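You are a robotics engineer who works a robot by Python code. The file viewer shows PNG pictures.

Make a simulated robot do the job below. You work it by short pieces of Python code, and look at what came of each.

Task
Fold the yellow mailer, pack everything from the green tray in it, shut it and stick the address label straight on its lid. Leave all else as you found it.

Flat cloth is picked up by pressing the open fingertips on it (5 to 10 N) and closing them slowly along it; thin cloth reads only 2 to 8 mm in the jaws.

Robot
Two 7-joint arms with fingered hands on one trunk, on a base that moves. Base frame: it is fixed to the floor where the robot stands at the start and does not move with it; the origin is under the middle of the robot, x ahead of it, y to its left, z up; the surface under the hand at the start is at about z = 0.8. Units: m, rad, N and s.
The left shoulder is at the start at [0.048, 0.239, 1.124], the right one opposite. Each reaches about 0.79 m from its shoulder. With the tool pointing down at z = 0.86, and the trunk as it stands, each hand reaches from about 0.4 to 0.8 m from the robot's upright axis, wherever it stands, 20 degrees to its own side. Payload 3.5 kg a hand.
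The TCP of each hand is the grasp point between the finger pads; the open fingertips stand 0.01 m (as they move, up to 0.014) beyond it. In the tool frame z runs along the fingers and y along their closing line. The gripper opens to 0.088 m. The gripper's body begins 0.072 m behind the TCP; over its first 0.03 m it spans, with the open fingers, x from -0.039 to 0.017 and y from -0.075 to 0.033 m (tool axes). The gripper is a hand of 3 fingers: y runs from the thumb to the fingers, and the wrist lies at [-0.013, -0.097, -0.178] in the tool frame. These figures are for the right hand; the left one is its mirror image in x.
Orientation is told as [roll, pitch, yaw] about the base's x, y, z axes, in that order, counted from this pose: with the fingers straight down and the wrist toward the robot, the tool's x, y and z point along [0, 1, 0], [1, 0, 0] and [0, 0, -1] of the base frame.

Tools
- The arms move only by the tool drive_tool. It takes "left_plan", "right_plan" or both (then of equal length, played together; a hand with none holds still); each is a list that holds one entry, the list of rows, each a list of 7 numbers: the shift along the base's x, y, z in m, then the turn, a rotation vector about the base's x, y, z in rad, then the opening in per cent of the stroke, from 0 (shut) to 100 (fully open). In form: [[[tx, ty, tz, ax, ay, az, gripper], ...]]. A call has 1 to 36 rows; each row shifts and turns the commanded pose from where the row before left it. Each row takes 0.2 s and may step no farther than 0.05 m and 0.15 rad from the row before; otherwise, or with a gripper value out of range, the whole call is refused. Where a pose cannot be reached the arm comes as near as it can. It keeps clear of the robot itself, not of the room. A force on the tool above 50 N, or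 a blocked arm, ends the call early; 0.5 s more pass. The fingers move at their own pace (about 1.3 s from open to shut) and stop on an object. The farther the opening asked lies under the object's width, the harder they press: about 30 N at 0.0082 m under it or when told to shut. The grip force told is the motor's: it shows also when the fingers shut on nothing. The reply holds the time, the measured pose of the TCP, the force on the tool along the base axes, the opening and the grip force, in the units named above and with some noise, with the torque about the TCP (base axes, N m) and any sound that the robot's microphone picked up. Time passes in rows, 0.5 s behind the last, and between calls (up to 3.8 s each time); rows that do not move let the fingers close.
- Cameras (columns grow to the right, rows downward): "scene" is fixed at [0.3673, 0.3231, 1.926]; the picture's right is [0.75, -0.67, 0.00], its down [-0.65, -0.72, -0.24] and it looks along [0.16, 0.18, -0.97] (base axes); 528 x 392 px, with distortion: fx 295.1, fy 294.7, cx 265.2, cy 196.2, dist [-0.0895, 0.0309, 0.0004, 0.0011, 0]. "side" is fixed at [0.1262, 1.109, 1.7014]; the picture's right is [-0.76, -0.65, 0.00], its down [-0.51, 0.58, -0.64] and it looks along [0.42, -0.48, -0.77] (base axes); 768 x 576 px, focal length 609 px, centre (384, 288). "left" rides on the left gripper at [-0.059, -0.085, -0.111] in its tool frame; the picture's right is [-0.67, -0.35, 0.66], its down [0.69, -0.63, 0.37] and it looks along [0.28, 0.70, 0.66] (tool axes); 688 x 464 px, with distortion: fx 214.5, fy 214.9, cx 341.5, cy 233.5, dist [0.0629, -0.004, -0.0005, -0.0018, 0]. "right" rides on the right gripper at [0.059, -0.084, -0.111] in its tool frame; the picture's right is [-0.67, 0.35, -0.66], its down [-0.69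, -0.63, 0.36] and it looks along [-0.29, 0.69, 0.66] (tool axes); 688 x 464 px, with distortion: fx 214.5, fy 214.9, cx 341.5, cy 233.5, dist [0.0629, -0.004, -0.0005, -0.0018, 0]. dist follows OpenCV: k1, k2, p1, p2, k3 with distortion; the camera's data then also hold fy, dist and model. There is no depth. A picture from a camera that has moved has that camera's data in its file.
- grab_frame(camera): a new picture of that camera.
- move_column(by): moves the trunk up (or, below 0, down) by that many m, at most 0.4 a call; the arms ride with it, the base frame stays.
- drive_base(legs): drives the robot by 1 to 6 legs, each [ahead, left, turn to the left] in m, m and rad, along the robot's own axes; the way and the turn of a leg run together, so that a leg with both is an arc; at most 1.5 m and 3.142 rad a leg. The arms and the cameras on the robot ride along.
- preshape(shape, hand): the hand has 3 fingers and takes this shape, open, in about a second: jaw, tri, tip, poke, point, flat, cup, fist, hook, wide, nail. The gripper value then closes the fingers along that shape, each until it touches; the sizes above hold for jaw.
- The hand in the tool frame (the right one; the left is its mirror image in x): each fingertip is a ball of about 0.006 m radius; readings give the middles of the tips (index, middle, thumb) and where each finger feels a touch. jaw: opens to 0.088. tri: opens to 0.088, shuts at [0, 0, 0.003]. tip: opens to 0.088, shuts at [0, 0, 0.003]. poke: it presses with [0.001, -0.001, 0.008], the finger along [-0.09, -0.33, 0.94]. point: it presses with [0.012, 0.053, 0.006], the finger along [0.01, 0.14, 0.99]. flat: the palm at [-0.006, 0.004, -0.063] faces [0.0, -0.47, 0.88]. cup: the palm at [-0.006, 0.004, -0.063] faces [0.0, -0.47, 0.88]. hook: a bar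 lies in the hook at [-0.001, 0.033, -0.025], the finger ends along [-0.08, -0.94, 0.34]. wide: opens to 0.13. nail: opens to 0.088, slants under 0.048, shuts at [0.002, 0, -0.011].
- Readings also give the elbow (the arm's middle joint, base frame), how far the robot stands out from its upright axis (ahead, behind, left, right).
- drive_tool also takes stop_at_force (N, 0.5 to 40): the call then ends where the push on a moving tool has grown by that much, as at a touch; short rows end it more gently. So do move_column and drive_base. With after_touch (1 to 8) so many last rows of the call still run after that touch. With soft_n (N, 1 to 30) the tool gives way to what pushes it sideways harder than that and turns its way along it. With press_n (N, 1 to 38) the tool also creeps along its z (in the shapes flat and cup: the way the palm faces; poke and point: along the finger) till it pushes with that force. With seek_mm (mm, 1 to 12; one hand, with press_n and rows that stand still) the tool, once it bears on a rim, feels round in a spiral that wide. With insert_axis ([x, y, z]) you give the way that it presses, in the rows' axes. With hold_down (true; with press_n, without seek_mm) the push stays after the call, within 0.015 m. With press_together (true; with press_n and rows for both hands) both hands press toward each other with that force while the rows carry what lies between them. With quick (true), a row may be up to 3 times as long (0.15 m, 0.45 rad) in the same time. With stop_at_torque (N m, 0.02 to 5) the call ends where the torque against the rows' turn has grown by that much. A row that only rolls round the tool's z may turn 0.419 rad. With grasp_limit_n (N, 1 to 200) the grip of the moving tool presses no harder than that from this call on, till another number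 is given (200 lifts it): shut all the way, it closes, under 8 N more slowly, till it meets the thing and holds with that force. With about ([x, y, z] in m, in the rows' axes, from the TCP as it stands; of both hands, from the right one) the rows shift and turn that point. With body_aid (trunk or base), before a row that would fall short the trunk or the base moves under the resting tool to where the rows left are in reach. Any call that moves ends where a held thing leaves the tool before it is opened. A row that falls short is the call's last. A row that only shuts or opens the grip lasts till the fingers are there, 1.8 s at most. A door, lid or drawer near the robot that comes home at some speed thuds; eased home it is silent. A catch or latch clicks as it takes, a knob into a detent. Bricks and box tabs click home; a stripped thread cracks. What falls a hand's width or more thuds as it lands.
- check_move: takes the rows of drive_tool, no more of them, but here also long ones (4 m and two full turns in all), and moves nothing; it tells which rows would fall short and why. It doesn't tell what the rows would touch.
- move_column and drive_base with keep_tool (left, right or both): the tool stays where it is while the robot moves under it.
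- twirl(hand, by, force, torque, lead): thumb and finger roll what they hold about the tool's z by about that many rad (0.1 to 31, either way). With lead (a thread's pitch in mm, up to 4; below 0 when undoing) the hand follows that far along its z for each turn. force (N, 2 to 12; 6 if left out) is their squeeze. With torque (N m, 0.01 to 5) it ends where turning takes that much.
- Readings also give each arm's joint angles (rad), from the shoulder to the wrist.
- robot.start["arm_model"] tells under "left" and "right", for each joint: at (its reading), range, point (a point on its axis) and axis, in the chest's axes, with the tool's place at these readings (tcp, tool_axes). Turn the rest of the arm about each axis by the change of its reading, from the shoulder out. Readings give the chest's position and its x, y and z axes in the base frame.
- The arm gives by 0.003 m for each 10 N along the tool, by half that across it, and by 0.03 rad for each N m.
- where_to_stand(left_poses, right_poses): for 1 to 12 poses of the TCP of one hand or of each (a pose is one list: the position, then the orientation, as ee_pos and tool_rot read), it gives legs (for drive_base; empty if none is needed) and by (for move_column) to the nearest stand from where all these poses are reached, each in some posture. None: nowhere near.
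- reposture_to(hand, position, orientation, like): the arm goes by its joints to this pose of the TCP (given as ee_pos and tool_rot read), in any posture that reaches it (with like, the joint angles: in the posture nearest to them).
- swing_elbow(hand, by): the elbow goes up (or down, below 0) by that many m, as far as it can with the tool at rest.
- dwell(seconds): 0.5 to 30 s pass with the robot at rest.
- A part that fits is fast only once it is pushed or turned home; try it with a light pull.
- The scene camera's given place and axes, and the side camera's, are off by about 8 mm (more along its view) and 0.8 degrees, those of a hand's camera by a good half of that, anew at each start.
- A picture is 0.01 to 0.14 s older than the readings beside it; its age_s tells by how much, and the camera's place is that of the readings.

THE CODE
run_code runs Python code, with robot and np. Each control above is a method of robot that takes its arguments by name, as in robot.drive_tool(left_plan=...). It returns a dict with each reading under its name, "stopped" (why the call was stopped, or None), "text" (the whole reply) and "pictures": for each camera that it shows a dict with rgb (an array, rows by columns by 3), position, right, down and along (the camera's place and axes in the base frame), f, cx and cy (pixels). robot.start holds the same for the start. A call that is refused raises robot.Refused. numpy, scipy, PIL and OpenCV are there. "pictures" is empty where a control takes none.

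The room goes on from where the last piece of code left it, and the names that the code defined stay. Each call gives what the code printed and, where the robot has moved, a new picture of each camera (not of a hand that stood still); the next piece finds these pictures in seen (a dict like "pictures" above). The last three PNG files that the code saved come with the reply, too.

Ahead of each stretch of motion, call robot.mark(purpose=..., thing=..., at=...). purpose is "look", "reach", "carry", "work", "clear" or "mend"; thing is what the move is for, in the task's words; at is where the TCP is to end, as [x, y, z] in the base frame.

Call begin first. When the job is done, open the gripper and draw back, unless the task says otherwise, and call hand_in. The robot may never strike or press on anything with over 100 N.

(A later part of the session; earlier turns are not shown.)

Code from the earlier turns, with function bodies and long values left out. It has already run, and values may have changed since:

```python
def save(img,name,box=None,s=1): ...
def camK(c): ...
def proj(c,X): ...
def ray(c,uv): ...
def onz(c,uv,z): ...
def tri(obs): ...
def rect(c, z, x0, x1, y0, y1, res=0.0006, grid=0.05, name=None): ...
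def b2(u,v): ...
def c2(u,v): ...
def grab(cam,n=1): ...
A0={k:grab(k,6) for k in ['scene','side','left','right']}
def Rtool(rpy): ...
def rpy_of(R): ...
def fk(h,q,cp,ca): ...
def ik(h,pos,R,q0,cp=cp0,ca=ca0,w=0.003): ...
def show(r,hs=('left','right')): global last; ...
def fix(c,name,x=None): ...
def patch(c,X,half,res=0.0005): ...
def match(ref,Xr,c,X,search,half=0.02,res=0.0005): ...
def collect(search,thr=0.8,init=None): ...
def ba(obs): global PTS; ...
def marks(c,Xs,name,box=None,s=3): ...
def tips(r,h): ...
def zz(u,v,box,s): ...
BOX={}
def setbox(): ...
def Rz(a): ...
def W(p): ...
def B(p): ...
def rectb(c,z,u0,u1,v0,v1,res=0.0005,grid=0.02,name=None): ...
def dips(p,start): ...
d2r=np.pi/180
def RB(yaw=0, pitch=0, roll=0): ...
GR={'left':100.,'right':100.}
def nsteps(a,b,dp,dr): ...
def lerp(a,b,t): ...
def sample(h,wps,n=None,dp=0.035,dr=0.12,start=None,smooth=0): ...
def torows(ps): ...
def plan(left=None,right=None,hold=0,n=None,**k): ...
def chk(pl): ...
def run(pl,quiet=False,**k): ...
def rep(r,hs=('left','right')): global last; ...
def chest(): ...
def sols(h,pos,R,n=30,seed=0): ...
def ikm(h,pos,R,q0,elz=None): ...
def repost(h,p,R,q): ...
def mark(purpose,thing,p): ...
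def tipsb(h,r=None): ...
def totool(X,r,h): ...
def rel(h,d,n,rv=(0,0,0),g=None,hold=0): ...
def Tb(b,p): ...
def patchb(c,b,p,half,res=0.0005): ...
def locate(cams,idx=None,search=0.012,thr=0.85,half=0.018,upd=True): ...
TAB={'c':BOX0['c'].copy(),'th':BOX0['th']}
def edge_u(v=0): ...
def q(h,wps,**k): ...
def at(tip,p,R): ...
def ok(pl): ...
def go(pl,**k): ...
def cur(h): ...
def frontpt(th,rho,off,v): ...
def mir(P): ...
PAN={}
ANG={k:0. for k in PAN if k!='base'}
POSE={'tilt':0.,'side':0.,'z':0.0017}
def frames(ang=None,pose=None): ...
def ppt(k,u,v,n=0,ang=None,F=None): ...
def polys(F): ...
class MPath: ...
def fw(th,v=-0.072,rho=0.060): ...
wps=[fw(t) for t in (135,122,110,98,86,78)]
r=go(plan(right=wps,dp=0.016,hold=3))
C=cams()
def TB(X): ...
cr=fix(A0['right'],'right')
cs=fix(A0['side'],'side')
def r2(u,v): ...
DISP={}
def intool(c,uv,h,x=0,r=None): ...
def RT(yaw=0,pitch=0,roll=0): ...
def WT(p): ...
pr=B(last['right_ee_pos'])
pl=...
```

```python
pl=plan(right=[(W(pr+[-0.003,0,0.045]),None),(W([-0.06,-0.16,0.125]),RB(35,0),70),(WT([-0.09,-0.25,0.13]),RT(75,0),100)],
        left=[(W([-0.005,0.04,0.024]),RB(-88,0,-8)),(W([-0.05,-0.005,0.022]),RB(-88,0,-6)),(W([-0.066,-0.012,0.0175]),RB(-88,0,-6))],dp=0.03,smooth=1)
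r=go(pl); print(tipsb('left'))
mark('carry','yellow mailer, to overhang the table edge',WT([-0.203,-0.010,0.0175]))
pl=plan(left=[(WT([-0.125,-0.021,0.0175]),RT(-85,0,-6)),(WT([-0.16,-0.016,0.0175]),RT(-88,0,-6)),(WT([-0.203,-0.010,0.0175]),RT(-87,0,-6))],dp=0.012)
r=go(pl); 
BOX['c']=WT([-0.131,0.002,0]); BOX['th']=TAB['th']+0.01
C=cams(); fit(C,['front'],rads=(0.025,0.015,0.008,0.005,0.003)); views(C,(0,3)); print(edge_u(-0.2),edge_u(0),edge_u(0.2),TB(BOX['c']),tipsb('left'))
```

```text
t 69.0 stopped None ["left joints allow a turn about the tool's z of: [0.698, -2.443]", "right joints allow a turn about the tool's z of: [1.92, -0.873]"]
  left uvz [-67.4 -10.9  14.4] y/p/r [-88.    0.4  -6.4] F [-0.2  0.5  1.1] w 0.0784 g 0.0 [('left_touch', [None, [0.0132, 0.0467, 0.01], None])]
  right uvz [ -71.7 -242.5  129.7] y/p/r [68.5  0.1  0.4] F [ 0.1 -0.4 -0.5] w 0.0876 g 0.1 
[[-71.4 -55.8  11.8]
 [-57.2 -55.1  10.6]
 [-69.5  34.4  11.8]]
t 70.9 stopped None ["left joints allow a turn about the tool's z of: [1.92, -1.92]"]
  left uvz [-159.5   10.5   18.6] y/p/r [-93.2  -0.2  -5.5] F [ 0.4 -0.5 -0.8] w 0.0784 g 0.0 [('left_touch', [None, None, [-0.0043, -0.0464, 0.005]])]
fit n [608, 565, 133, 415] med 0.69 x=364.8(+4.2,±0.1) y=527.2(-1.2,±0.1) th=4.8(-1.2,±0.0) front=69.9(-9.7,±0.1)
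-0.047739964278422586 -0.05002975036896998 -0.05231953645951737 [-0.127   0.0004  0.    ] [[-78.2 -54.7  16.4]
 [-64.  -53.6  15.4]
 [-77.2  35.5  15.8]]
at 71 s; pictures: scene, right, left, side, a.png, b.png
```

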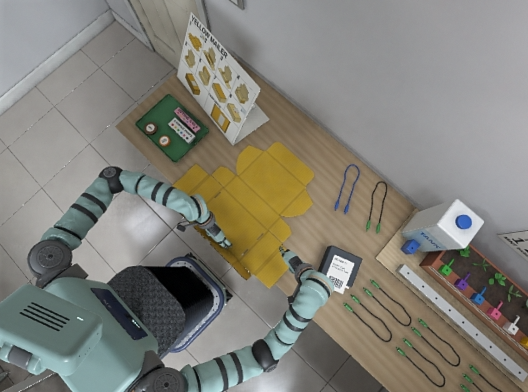

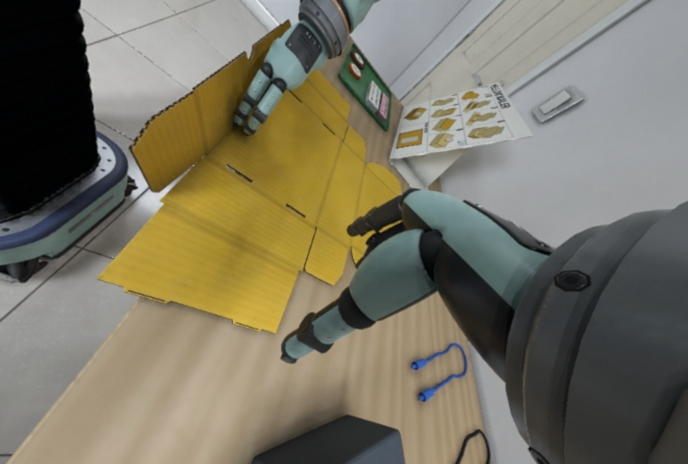

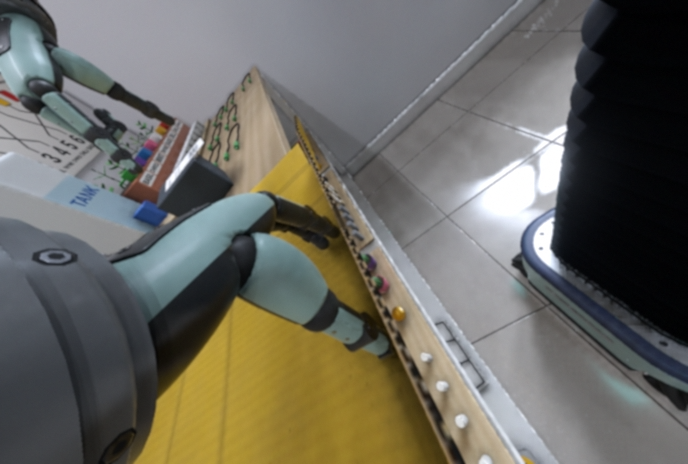

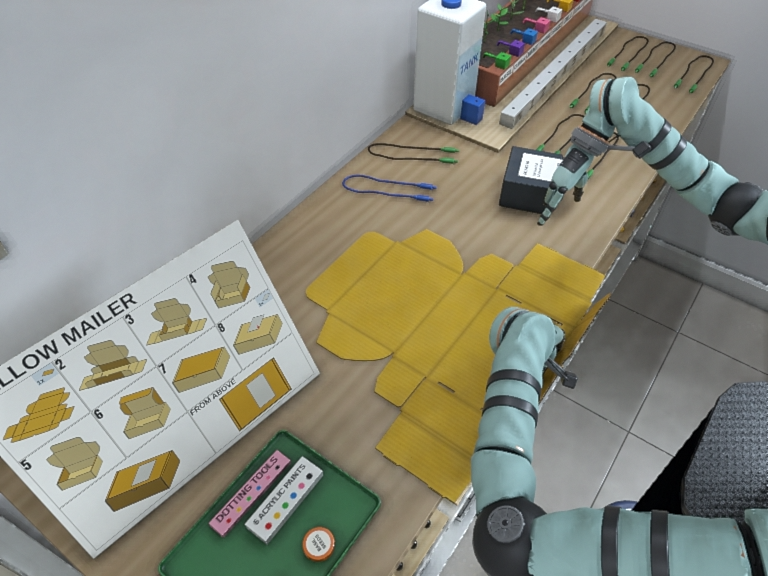

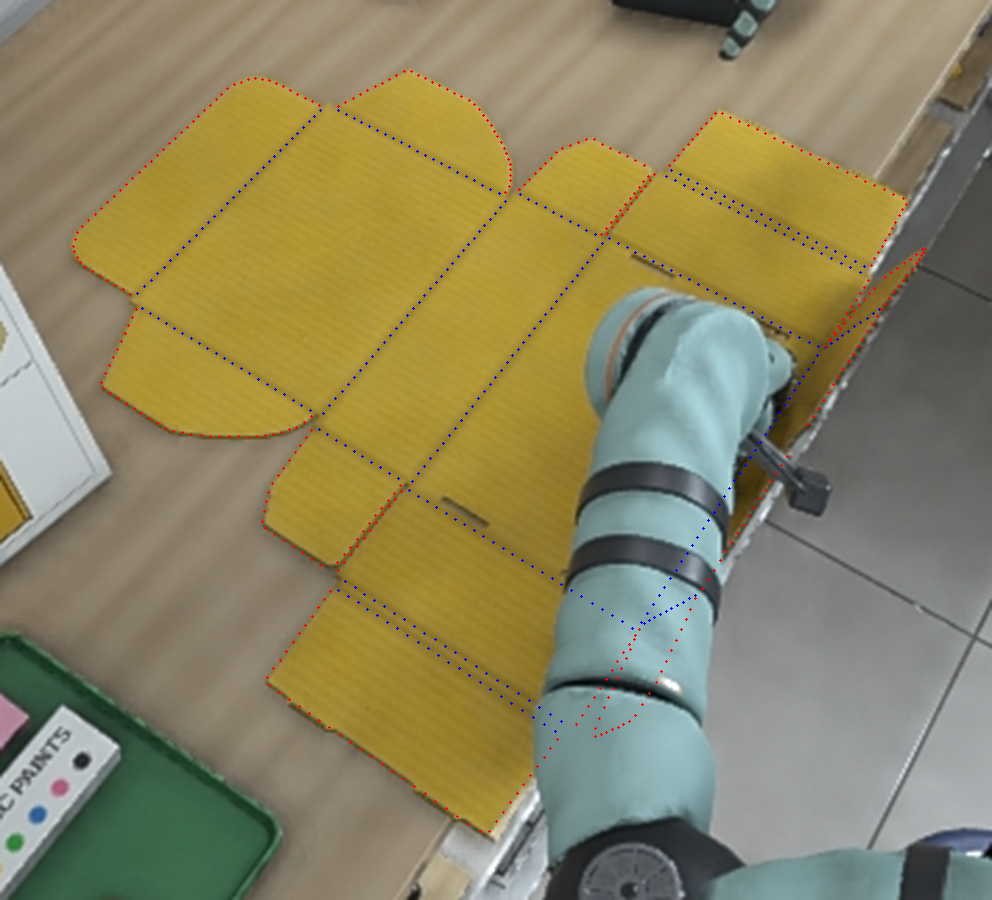

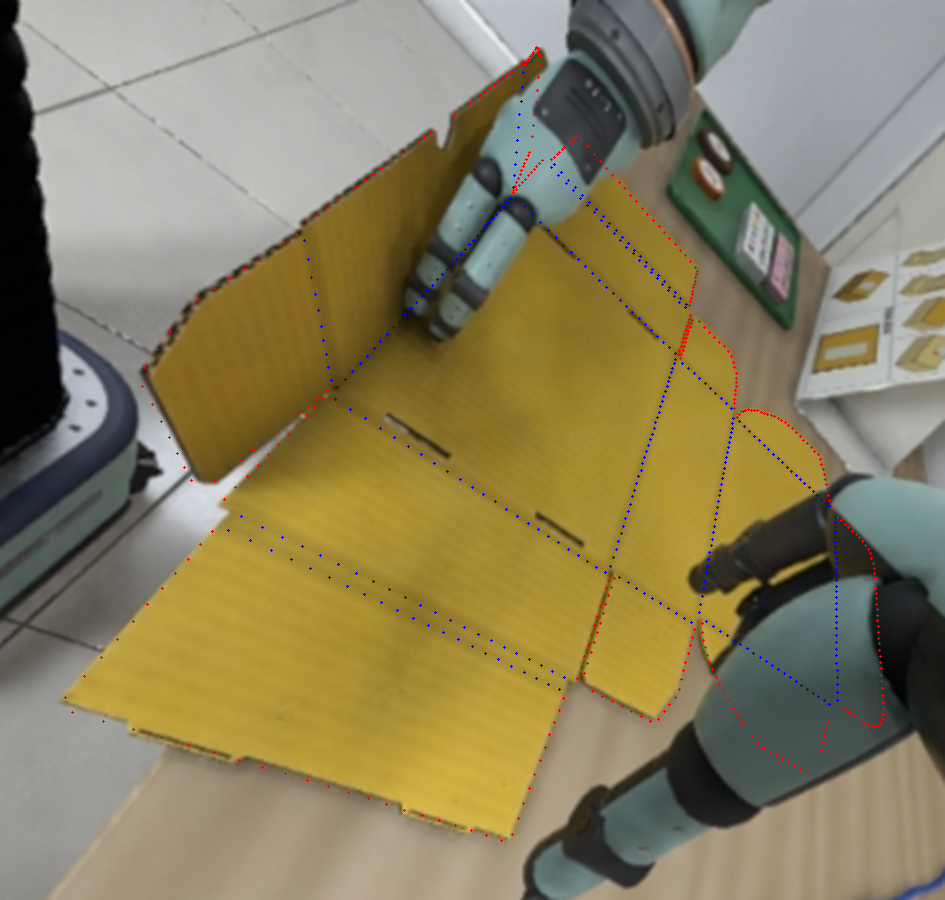

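```python
mark('reach','back wall of the yellow mailer',np.array(last['right_ee_pos'])+0.09*Rz(BOX['th'])[:,0])
r=robot.preshape(shape='flat',hand='right'); GR['right']=100; rep(r,['right']); print(r['right_fingertips'])
r=robot.drive_base(legs=[[0.09,0,0]],keep_tool='left'); rep(r); print(r['robot x, y, heading'],B(np.r_[r['robot x, y, heading'][:2],0]),r['left_joint angles'],r['right_joint angles'],tipsb('left'),tipsb('right'))
C=cams(); fit(C,['front']); 
marks(C[3],tips(last,'right'),'a.png',(220,120,480,400),4); marks(C[0],tips(last,'right'),'b.png',(440,60,620,240),6); marks(C[1],tips(last,'right'),'c.png',(250,190,370,310),8)
```

```text
t 71.8 stopped None 
  right uvz [  41.4 -250.5  129.4] y/p/r [75.2  0.2  0.4] F [ 0.7 -0.1 -0.8] w 0.0003 g 0.1 
[[0.0087, 0.0794, -0.0193], [-0.0096, 0.0863, -0.013], [0.0411, 0.041, -0.0363]]
t 74.3 stopped None 
  left uvz [-75.6  -9.4  17.7] y/p/r [-86.5  -0.2  -5.6] F [0.3 0.1 0.8] w 0.0784 g 0.1 
  right uvz [ 129.2 -250.8  129.1] y/p/r [75.2  0.2  0.3] F [ 0.1 -0.2  0.5] w 0.0003 g 0.1 
[-0.0635, 0.4865, 0.08] [-0.4302 -0.0049 -0.8   ] [1.112, 0.761, -1.192, 2.066, 1.543, -1.094, 0.26] [0.911, 0.667, -0.038, 1.454, 2.07, -2.211, -0.059] [[-78.5 -54.4  15.5]
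 [-64.2 -53.3  14.5]
 [-78.7  35.8  15.1]] [[ 141.2 -172.2  146.8]
 [ 161.7 -167.6  144.2]
 [ 108.8 -196.8  169.2]]
fit n [639, 574, 127, 453] med 0.73 x=363.5(-1.3,±0.1) y=527.4(+0.2,±0.1) th=4.8(-0.0,±0.0) front=69.4(-0.5,±0.2)
at 74 s; pictures: scene, right, side, a.png, b.png, c.png
```

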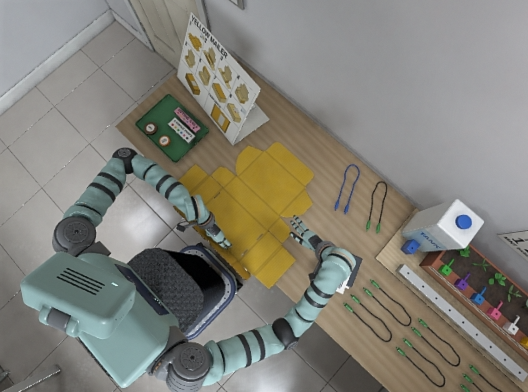

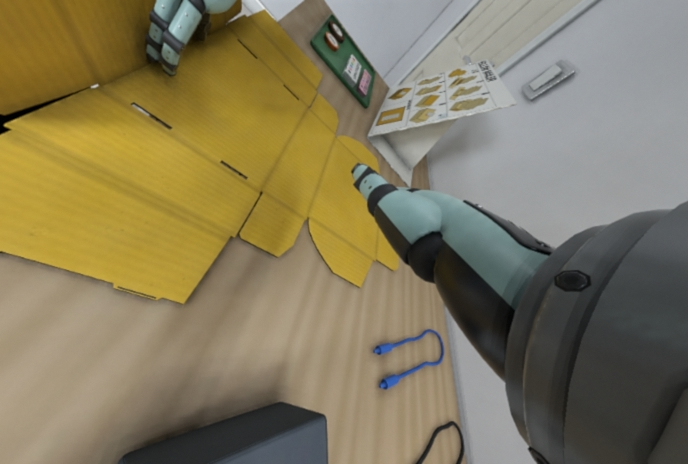

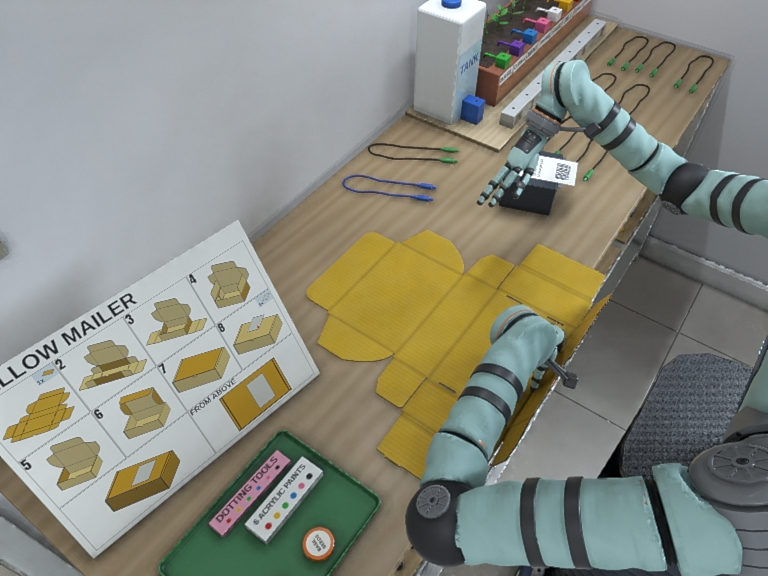

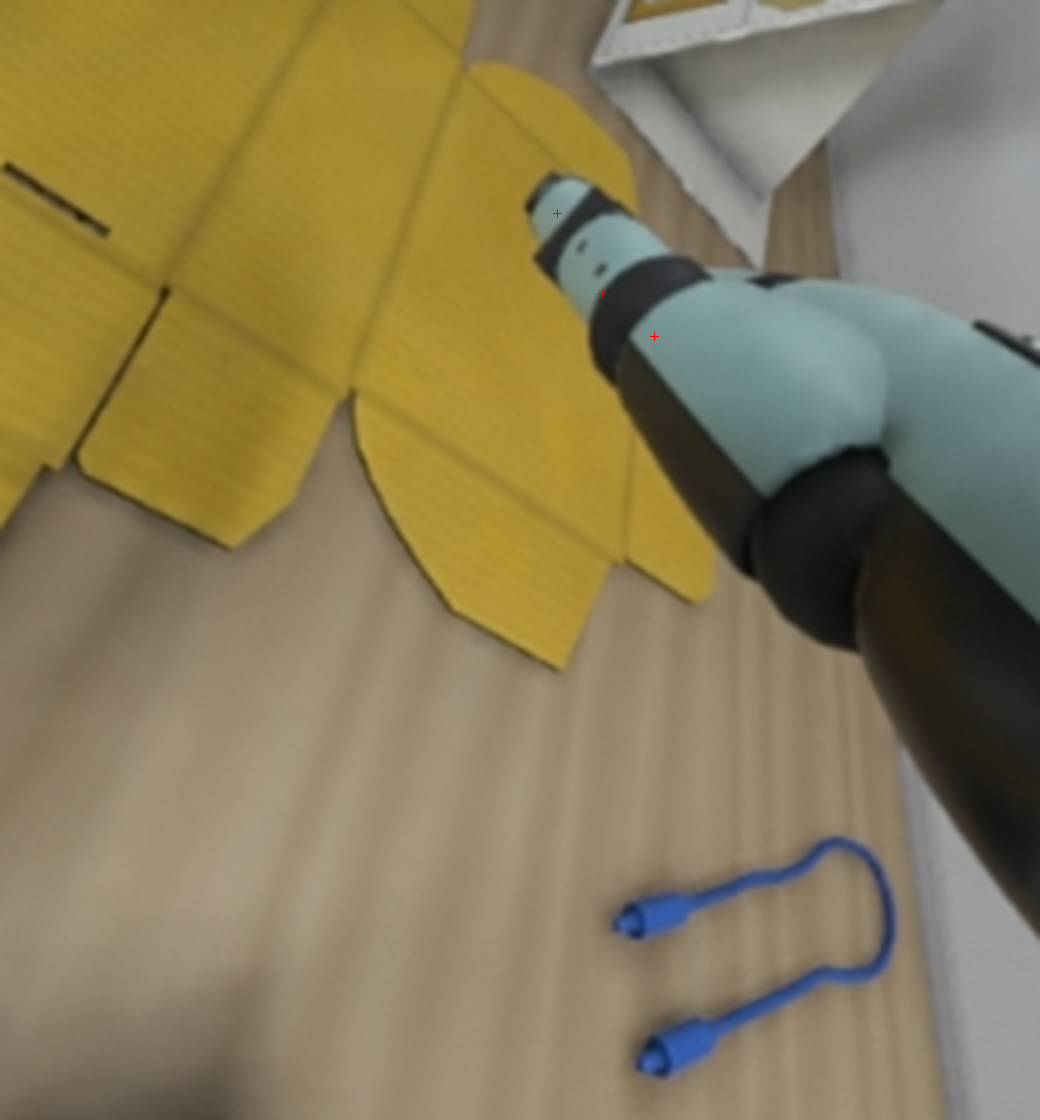

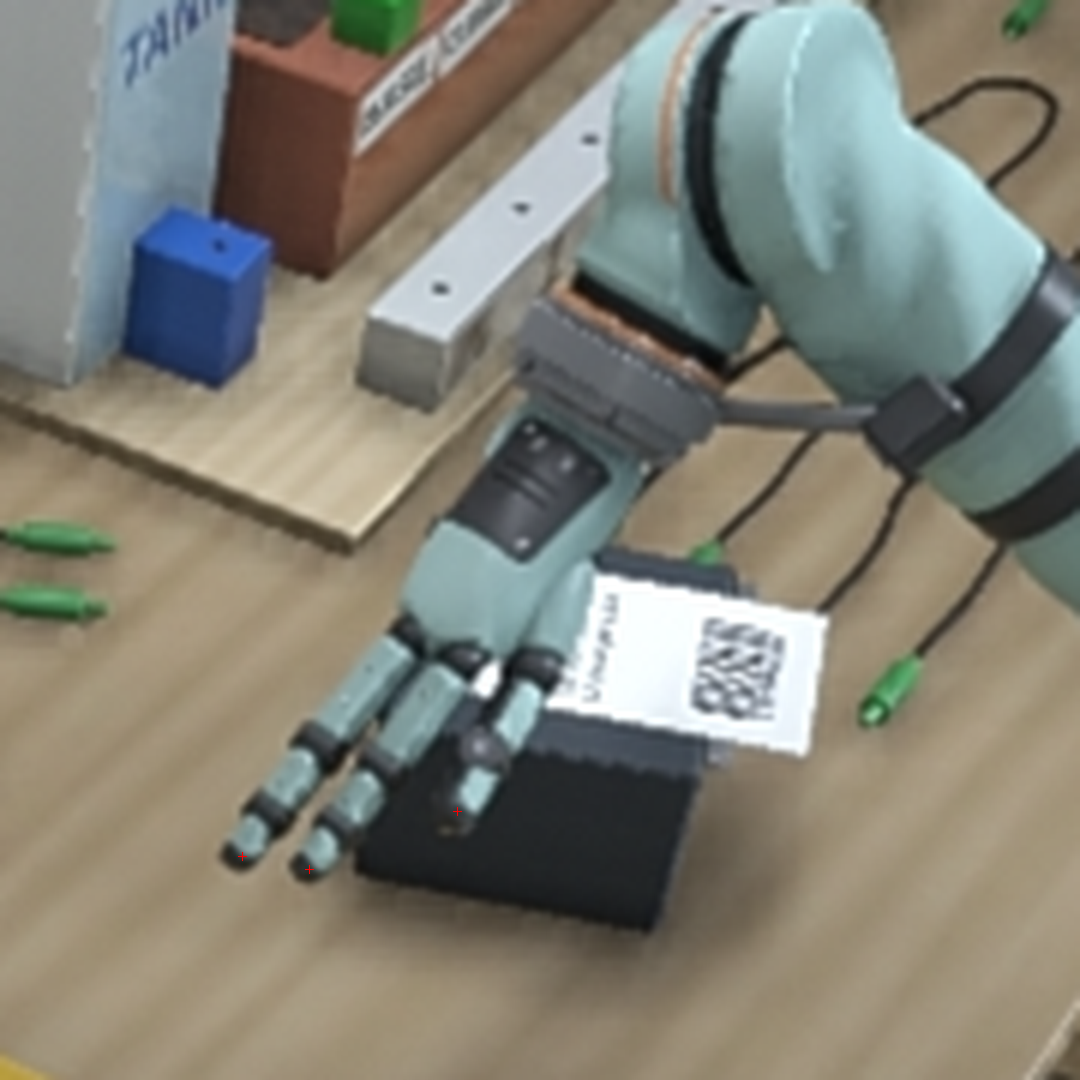

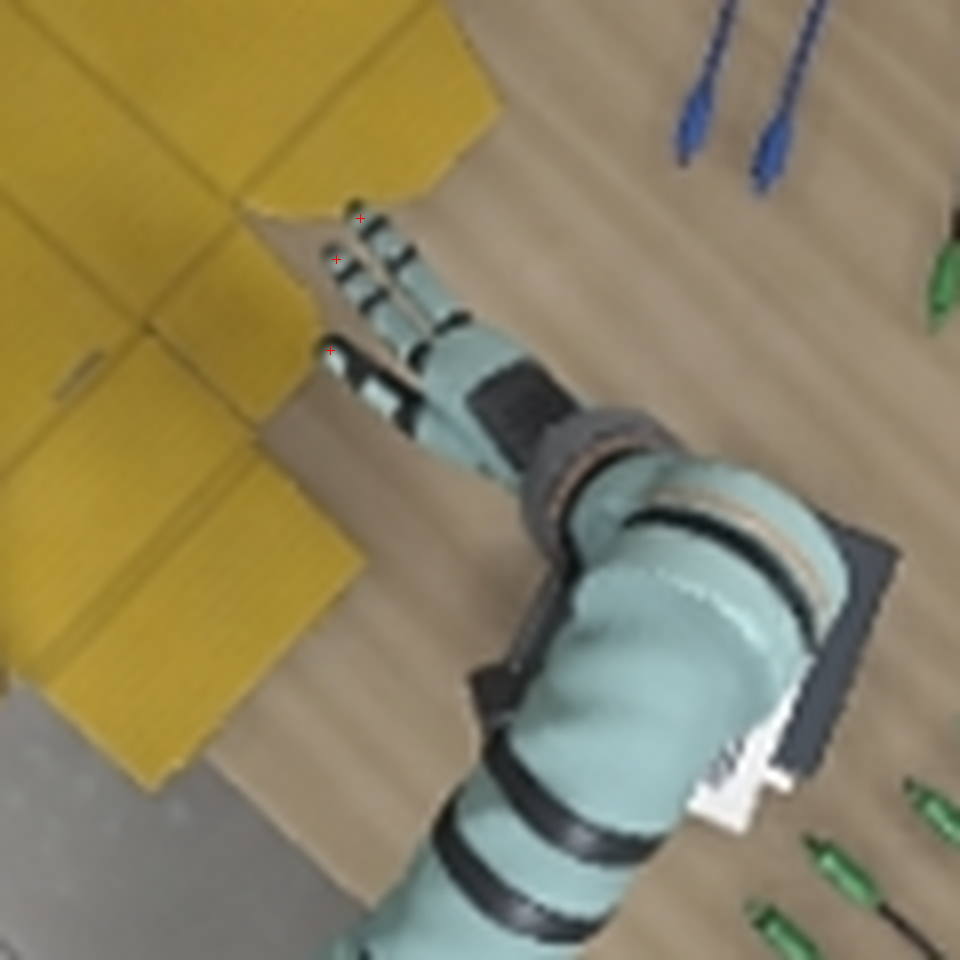

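```python
FI=np.array([0.0087,0.0794,-0.0193]); FM=np.array([-0.0096,0.0863,-0.013]); FT=np.array([0.0411,0.041,-0.0363])
r=last
for nm,a,b,cc in [('mMCP',(407,628),(452,318),None),('iMCP',(468,657),(417,358),None),('mPIP',(318,742),(403,258),None),('iPIP',(385,762),(373,302),None),('tMCP',(535,668),(408,413),None),('tIP',(482,748),(365,385),None),('flange',(620,390),(565,480),None),('cam',(915,420),(492,690),None)]:
    X,e=tri([(C[0],zz(*a,(440,60),6)),(C[1],zz(*b,(250,190),8))]); print(nm,(totool(X,r,'right')*1000).round(0),np.round(e,4))
for yaw in (65,72,80,88):
  for pit in (0,-8):
    R=RB(yaw,pit)
    print(yaw,pit,q('right',[(at(FI,[0.195,-0.185,0.012],R),R),(at(FI,[0.2,-0.115,0.012],R),R)]),(R@(FT-FI)@Rz(BOX['th'])*1000).round(0))
```

```text
mMCP [ -9.  31. -74.] [0.0004 0.0004]
iMCP [ 11.  25. -72.] [0.0002 0.0002]
mPIP [-10.  63. -46.] [0.0007 0.0007]
iPIP [ 10.  54. -47.] [0.0002 0.0002]
tMCP [ 24.   9. -68.] [0.0004 0.0004]
tIP [ 28.  29. -50.] [0.0027 0.0027]
flange [  -3.  -42. -127.] [0.0004 0.0004]
cam [  62.  -91. -131.] [0.0012 0.0012]
65 0 (7, 'every row is in reach') [-46. -21.  17.]
65 -8 (7, 'every row is in reach') [-46. -23.  11.]
72 0 (7, 'every row is in reach') [-43. -27.  17.]
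72 -8 (7, 'every row is in reach') [-43. -28.  11.]
80 0 (7, 'every row is in reach') [-39. -32.  17.]
80 -8 (7, 'every row is in reach') [-39. -34.  11.]
88 0 (7, 'every row is in reach') [-34. -37.  17.]
88 -8 (7, 'right hand would fall short: row 5 (row 5: the arm is stretched; short by 0.011 m and 0.017 rad; the last pose is in reach with the trunk moved by -0.1 m; with body_aid the robot looks for a place from which th') [-34. -39.  11.]
at 74 s; pictures: scene, side
```

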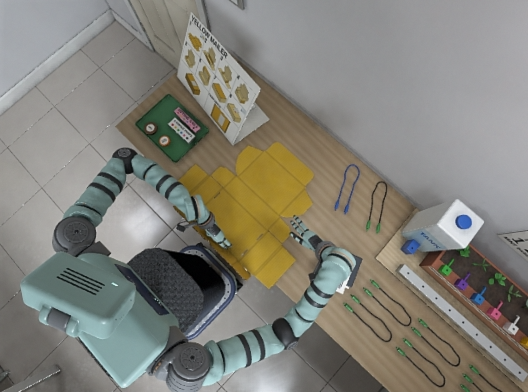

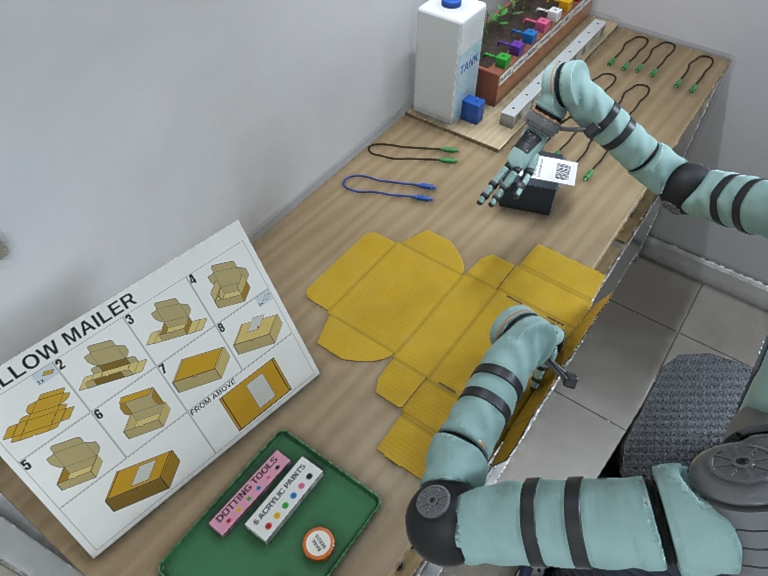

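```python
LT=np.array(last['left_fingertips'][2]); print(LT)
Rl=RB(-87,-7,0); Rr=RB(76,-4)
mark('work','yellow mailer: tip its back up over the table edge',at(LT,[-0.073,0.025,0.001],Rl))
pl=plan(left=[(at(LT,[-0.0715,0.028,0.011],Rl),Rl),(at(LT,[-0.0715,0.028,0.007],Rl),Rl),(at(LT,[-0.073,0.028,0.001],Rl),Rl)],right=[(at(FI,[0.168,-0.185,0.07],Rr),Rr)],n=7,hold=2)
r=go(pl); print(tipsb('left'),tipsb('right'))
POSE.update(tilt=12,z=0.011); ANG.update(back=-12)
C=cams(); fit(C,['front','back','lid'],pose=('x','y','th','tilt','z'),rads=(0.015,0.012,0.008,0.005,0.003)); views(C,(0,3))
F=frames(); print([ (ppt(k,u,v,F=F)*1000).round(0) for k,u,v in [('beR',146,-172),('duR',176,-149),('duR',200,-166),('lid',306,-112)]])
```

```text
[-0.0001 -0.0453  0.0025]
t 76.9 stopped None ["left joints allow a turn about the tool's z of: [4.363, -1.92]", "right joints allow a turn about the tool's z of: [3.665, -0.873]"]
  left uvz [-69.9 -17.8  11.9] y/p/r [-87.   -6.8   0.1] F [ 1.4 -1.4  6.8] w 0.0771 g 0.2 [('left_touch', [None, None, [0.006, -0.0515, 0.0065]])]
  right uvz [ 160.2 -263.    45.6] y/p/r [75.8 -3.8  0.1] F [ 0.1  0.6 -0.1] w 0.0003 g 0.1 
[[-72.8 -62.8  14.3]
 [-58.6 -61.8  14.7]
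 [-71.   27.7   5.3]] [[ 170.7 -183.7   69.6]
 [ 191.3 -180.7   66.8]
 [ 138.3 -212.    88.7]]
fit n [633, 607, 102, 286] med 0.6 x=360.6(-2.9,±0.1) y=526.8(-0.6,±0.1) th=4.9(+0.1,±0.0) tilt=13.0(+1.0,±0.2) z=13.5(+2.5,±0.2) front=70.4(+1.0,±0.2) back=-2.5(+9.5,±0.4) lid=-1.4(-0.2,±0.3)
[array([ 143., -172.,   43.]), array([ 172., -149.,   48.]), array([ 196., -166.,   52.]), array([ 301., -112.,   69.])]
at 77 s; pictures: scene, right, left, side, a.png, b.png
```

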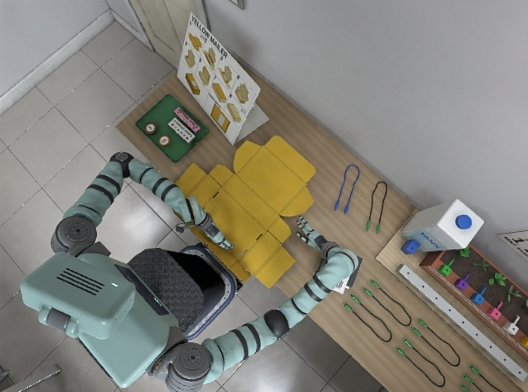

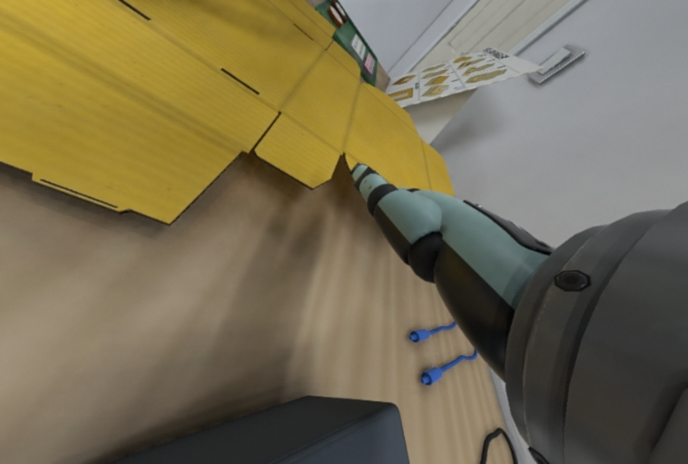

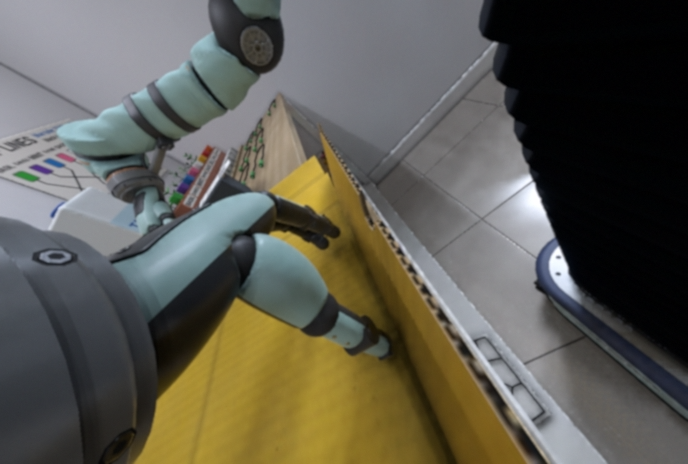

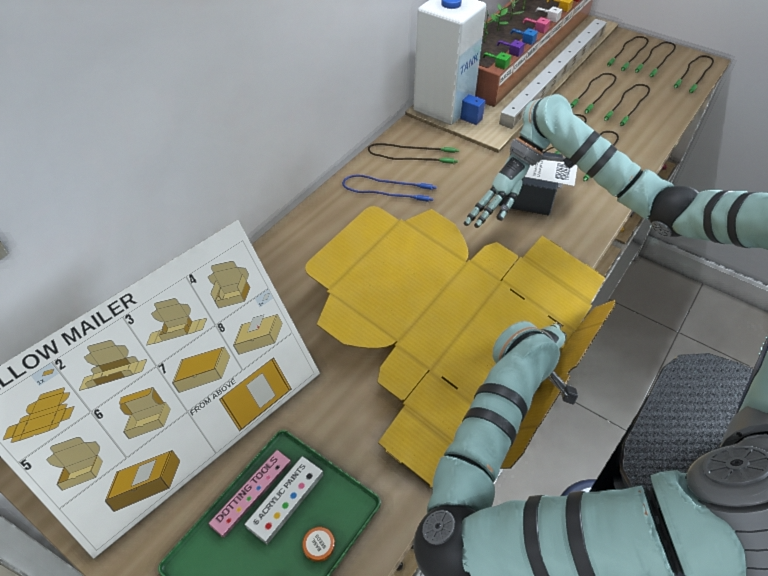

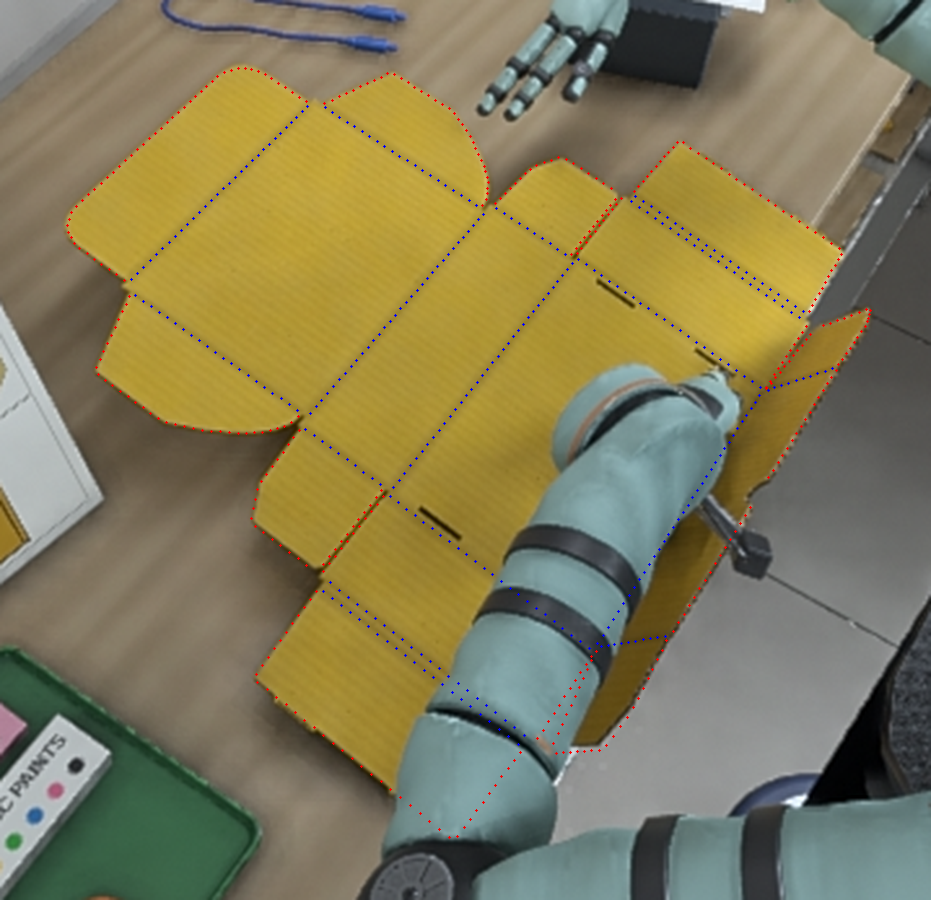

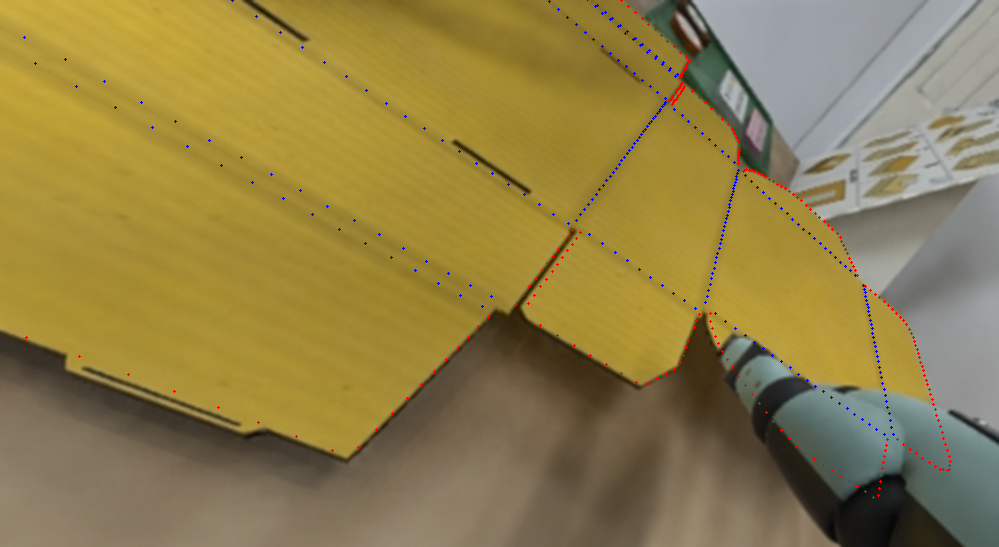

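```python
HM={}
HM['flat']={'idx1':((11,25,-72),(10,54,-47),7.5),'idx2':((10,54,-47),(8.7,79.4,-19.3),6.5),'mid1':((-9,31,-74),(-10,63,-46),7.5),'mid2':((-10,63,-46),(-9.6,86.3,-13),6.5),
 'thenar':((8,-28,-88),(24,9,-66),13),'th1':((24,9,-66),(33,27,-49),7.5),'th2':((33,27,-49),(41,41,-36),6.5),'palm':((8,20,-76),(2,-30,-115),13),'palm2':((-9,25,-78),(-12,-28,-117),13),'flange':((-13,-58,-130),(-13,-97,-178),42),'cam':((60,-86,-114),(62,-91,-131),18)}
def seg_poly(Pn,P):  # signed distance of points (panel frame) to a flat polygon
    P=np.array(P,float)/1000; ins=MPath(P).contains_points(Pn[:,:2]); d=np.full(len(Pn),9.)
    for i in range(len(P)):
        a,b=P[i],P[i-1]; t=np.clip(((Pn[:,:2]-a)@(b-a))/((b-a)@(b-a)),0,1); d=np.minimum(d,np.linalg.norm(Pn[:,:2]-a-t[:,None]*(b-a),axis=1))
    return np.hypot(np.where(ins,0,d),Pn[:,2])
def clear(h,shape,pos,R,F,lim=6,keys=None):
    out=[]; mx=np.array([-1 if h=='left' else 1,1,1])
    for nm,(a,b,rad) in (HM[shape] if isinstance(shape,str) else shape).items():
        t=np.linspace(0,1,14)[:,None]; X=B((np.array(a)*(1-t)+np.array(b)*t)*mx/1000@R.T+pos)
        for k in (keys or PAN):
            Pn=(X-F[k][1])@F[k][0]; d=seg_poly(Pn,PAN[k][3]); j=d.argmin(); dd=d[j]*1000-rad-1.2
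            if dd<lim: out.append('%s-%s %.0f%s'%(nm,k,dd,'+' if Pn[j,2]>0 else '-'))
        zz_=X[:,2].min()*1000+1-rad
        if zz_<lim: out.append('%s-table %.0f'%(nm,zz_))
    return out
SAVE=(dict(ANG),dict(POSE),dict(BOX))
print('box in tilt',TB(BOX['c']))
R=RB(80,-3)
for p in [(0.19,-0.19,0.04),(0.19,-0.17,0.015),(0.19,-0.14,0.012),(0.19,-0.122,0.012),(0.19,-0.11,0.012)]:
    print(p,clear('right','flat',at(FI,p,R),R,frames()))
def backpt(th,rho,off,v):
    a=th*d2r; return [0.0785+rho*np.cos(a)+off*np.sin(a),v,0.0017+rho*np.sin(a)-off*np.cos(a)]
flatpose={'tilt':0,'side':0,'z':0.0017}
BP=[(25,0.108,0.033,-0.118,80),(40,0.104,0.028,-0.114,83),(55,0.096,0.022,-0.112,86),(70,0.085,0.015,-0.110,90),(85,0.073,0.009,-0.108,94),(100,0.064,0.008,-0.108,96),(115,0.058,0.008,-0.108,96),(135,0.055,0.008,-0.108,96)]
for th,rho,off,v,yaw in BP:
    R=RB(yaw,-3); a=dict(ANG); a.update(back=th,lid=min(0,110-th),duR=12 if th<80 else 0)
    print(th,np.round(backpt(th,rho,off,v),3),clear('right','flat',at(FI,backpt(th,rho,off,v),R),R,frames(a,flatpose)))
```

```text
box in tilt [-0.1312  0.0004  0.    ]
(0.19, -0.19, 0.04) []
(0.19, -0.17, 0.015) ['mid2-table 4']
(0.19, -0.14, 0.012) ['idx1-duR 5-', 'mid1-duR -2-', 'mid2-table 1']
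(0.19, -0.122, 0.012) ['idx1-duR -5-', 'idx2-duR 4-', 'mid1-duR -8-', 'mid2-table 1', 'th1-beR 6-', 'palm2-duR 6+']
(0.19, -0.11, 0.012) ['idx1-duR -8-', 'idx2-duR 4-', 'mid1-duR -8-', 'mid2-table 1', 'th1-beR 5-', 'th2-beR 6-', 'palm2-duR 1+']
25 [ 0.19  -0.118  0.017] ['idx1-duR -6-', 'idx2-duR 5-', 'mid1-duR -7-', 'th2-beR 3-', 'palm-duR 1+', 'palm2-duR -10+']
40 [ 0.176 -0.114  0.047] ['idx1-duR -8+', 'idx2-duR 3-', 'mid1-duR -2-', 'th1-duR 5+', 'th2-duR 1-', 'palm-duR -7+', 'palm2-duR -10-']
55 [ 0.152 -0.112  0.068] ['idx1-duR -8-', 'idx2-duR 2-', 'mid1-duR 6-', 'thenar-duR 5+', 'th1-duR 4+', 'th2-duR 3+', 'palm-duR -12-', 'palm2-duR -2-']
70 [ 0.122 -0.11   0.076] ['idx1-duR -1-', 'idx2-lid 6-', 'idx2-duR 2-', 'thenar-duR 3-', 'th1-duR 4+', 'th2-duR 5+', 'palm-duR -4-']
85 [ 0.094 -0.108  0.074] ['idx1-duR -2-', 'idx2-back 1-', 'idx2-lid 1-', 'idx2-beR 5-', 'idx2-duR -0-', 'thenar-duR 3+', 'palm-duR -5-']
100 [ 0.075 -0.108  0.066] ['idx1-duR 5-', 'idx2-back 0-', 'idx2-lid 2-', 'idx2-beR 3-', 'idx2-duR 3-']
115 [ 0.061 -0.108  0.058] ['idx2-back 0-', 'idx2-beR 5-']
135 [ 0.045 -0.108  0.046] ['idx2-back 0-', 'idx2-beR 6-', 'th2-duR 5+']
at 77 s; pictures: none, as the robot has not moved
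```

```python
R=RB(80,-3)
mark('reach','back wall of the yellow mailer',at(FI,[0.19,-0.124,0.0135],R))
r=go(plan(right=[(at(FI,[0.188,-0.19,0.035],R),R),(at(FI,[0.19,-0.165,0.015],R),R),(at(FI,[0.19,-0.124,0.0135],R),R)],dp=0.014,smooth=1)); print(tipsb('right'))
pt=B(tips(last,'left'))[2]; print(pt)
Ra=RB(-66,-11,0);Rb=RB(-45,-11,0);Rc=RB(-45,3,0)
pl=plan(left=[(at(LT,[pt[0],pt[1],0.0025],Ra),Ra),(at(LT,[pt[0],pt[1],0.0025],Rb),Rb),(at(LT,[pt[0]+0.004,pt[1]-0.002,0.016],Rc),Rc)],dp=0.012,dr=0.09)
print(ok(pl))
C=cams(); fit(C,['front','back','lid','duR'],pose=('x','y','th','tilt','z')); views(C,(0,3))
```

```text
t 79.3 stopped None ["right joints allow a turn about the tool's z of: [3.316, -0.349]"]
  right uvz [ 184.8 -202.5   -8.6] y/p/r [80.2 -3.3  0.2] F [ 0.2  0.2 -0.1] w 0.0003 g 0.0 
[[ 188.7 -123.9   13.7]
 [ 209.7 -118.    11.8]
 [ 159.2 -153.    34.2]]
[-0.0709  0.0283  0.005 ]
True
fit n [622, 612, 114, 256] med 0.67 x=360.1(-0.4,±0.1) y=526.5(-0.2,±0.1) th=4.9(+0.1,±0.0) tilt=14.6(+1.7,±0.1) z=15.2(+1.7,±0.2) front=69.8(-0.6,±0.2) back=-1.4(+1.1,±0.3) lid=-1.7(-0.3,±0.2) duR=-0.9(-0.9,±0.6)
at 79 s; pictures: scene, right, side, a.png, b.png
```

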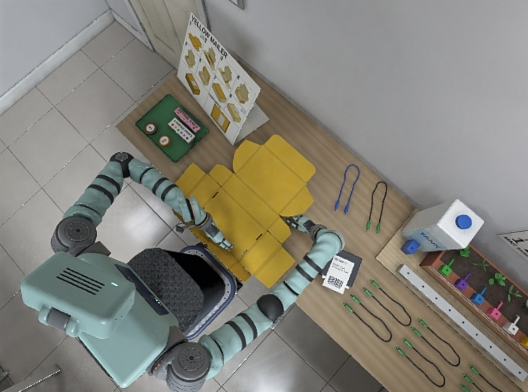

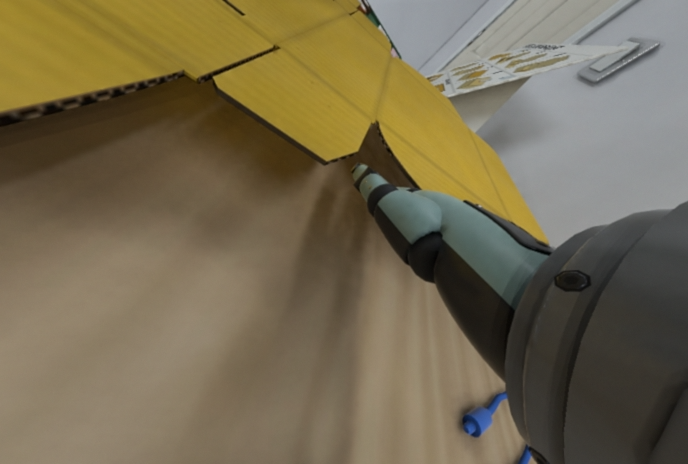

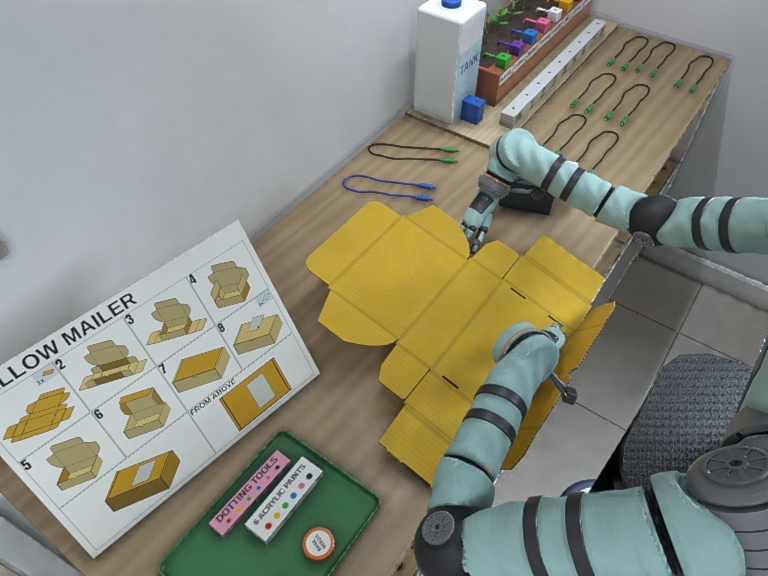

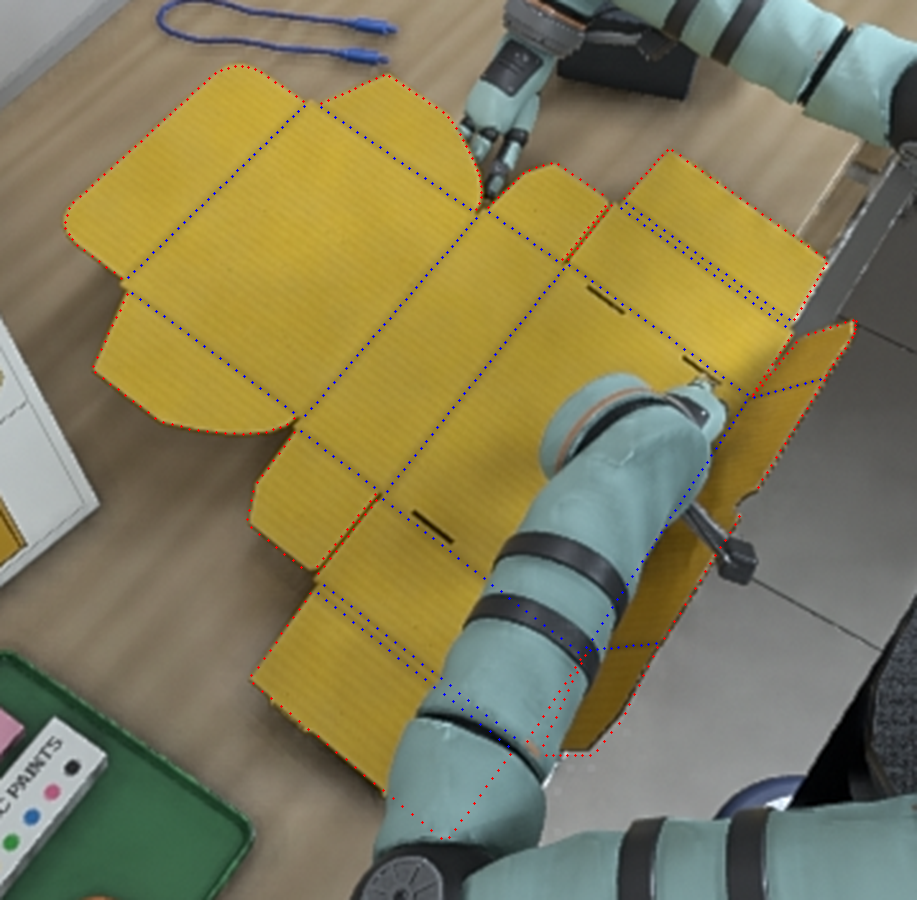

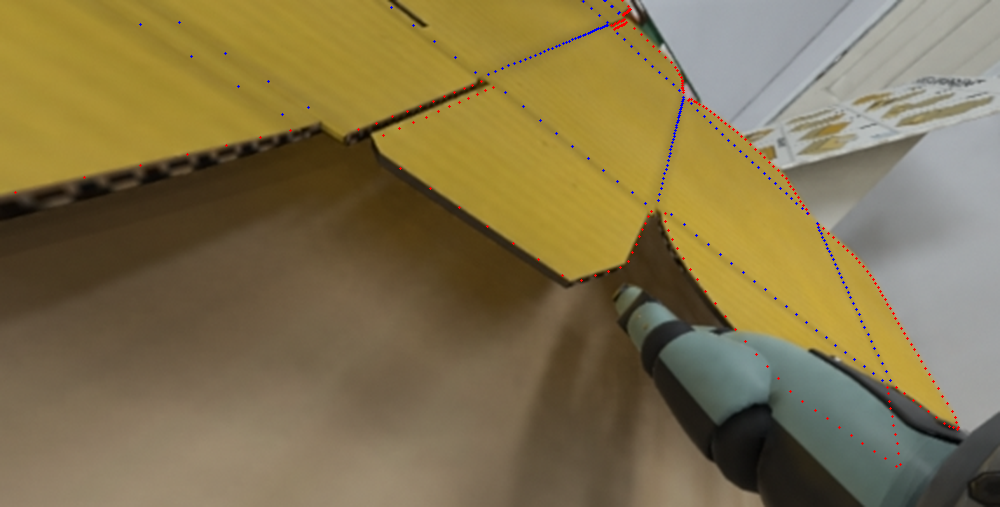

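```python
pt=B(tips(last,'left'))[2]
Ra=RB(-66,-12,0);Rb=RB(-45,-13,0);Rc=RB(-45,3,0)
mark('work','hold the base of the yellow mailer down',at(LT,[pt[0]+0.004,pt[1]-0.002,0.014],Rc))
pl=plan(left=[(at(LT,[pt[0],pt[1],0.0025],Ra),Ra),(at(LT,[pt[0],pt[1],0.003],Rb),Rb),(at(LT,[pt[0]+0.005,pt[1]-0.002,0.016],Rc),Rc)],dp=0.012,dr=0.09)
r=go(pl); print(tipsb('left'))
r=go(rel('left',(0,0,0),4),press_n=20,hold_down=True); print(tipsb('left')); rep(r,['right'])
POSE.update(tilt=0,z=0.0017); ANG.update(back=20,duR=15); BOX['c']=BOX['c']+0.002*Rz(BOX['th'])[:,0]
C=cams(); fit(C,['front','back','lid','duR'],rads=(0.02,0.012,0.008,0.005,0.003)); views(C,(0,3)); print(edge_u(0))
```

```text
t 82.2 stopped None ["left joints allow a turn about the tool's z of: [5.061, -1.047]"]
  left uvz [-35.1  -4.5  17.4] y/p/r [-45.    2.4   0.2] F [-0.8  0.1  9.3] w 0.0742 g 0.0 [('left_touch', [None, [0.0123, 0.0442, 0.0091], None])]
[[ -7.4 -39.7  12.6]
 [  1.3 -28.9  12.6]
 [-67.   27.1  17.1]]
t 83.5 stopped None ["left joints allow a turn about the tool's z of: [5.061, -1.222]"]
  left uvz [-35.1  -4.7  13.6] y/p/r [-44.9   1.5   0.3] F [-2.9  4.6 16.9] w 0.0744 g 0.1 [('left_touch', [None, [0.0079, 0.0449, 0.0087], None])]
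[[ -7.2 -39.9   9.5]
 [  2.7 -27.9   9.9]
 [-67.   26.8  12.6]]
t 83.5 stopped None ["left joints allow a turn about the tool's z of: [5.061, -1.222]"]
  right uvz [ 182.7 -201.5   -9.3] y/p/r [80.1 -3.2  0.2] F [ 0.4 -1.7 -2.3] w 0.0003 g 0.0 [('right_touch', [None, [-0.0075, 0.0494, -0.0576], None])]
fit n [574, 623, 301, 280] med 0.73 x=364.3(+2.2,±0.1) y=528.5(+1.8,±0.1) th=6.1(+1.1,±0.0) front=68.5(-1.4,±0.2) back=14.0(-6.0,±0.1) lid=2.5(+4.2,±0.2) duR=24.0(+9.0,±0.6)
-0.04965835417252024
at 84 s; pictures: scene, left, side, a.png, b.png
```

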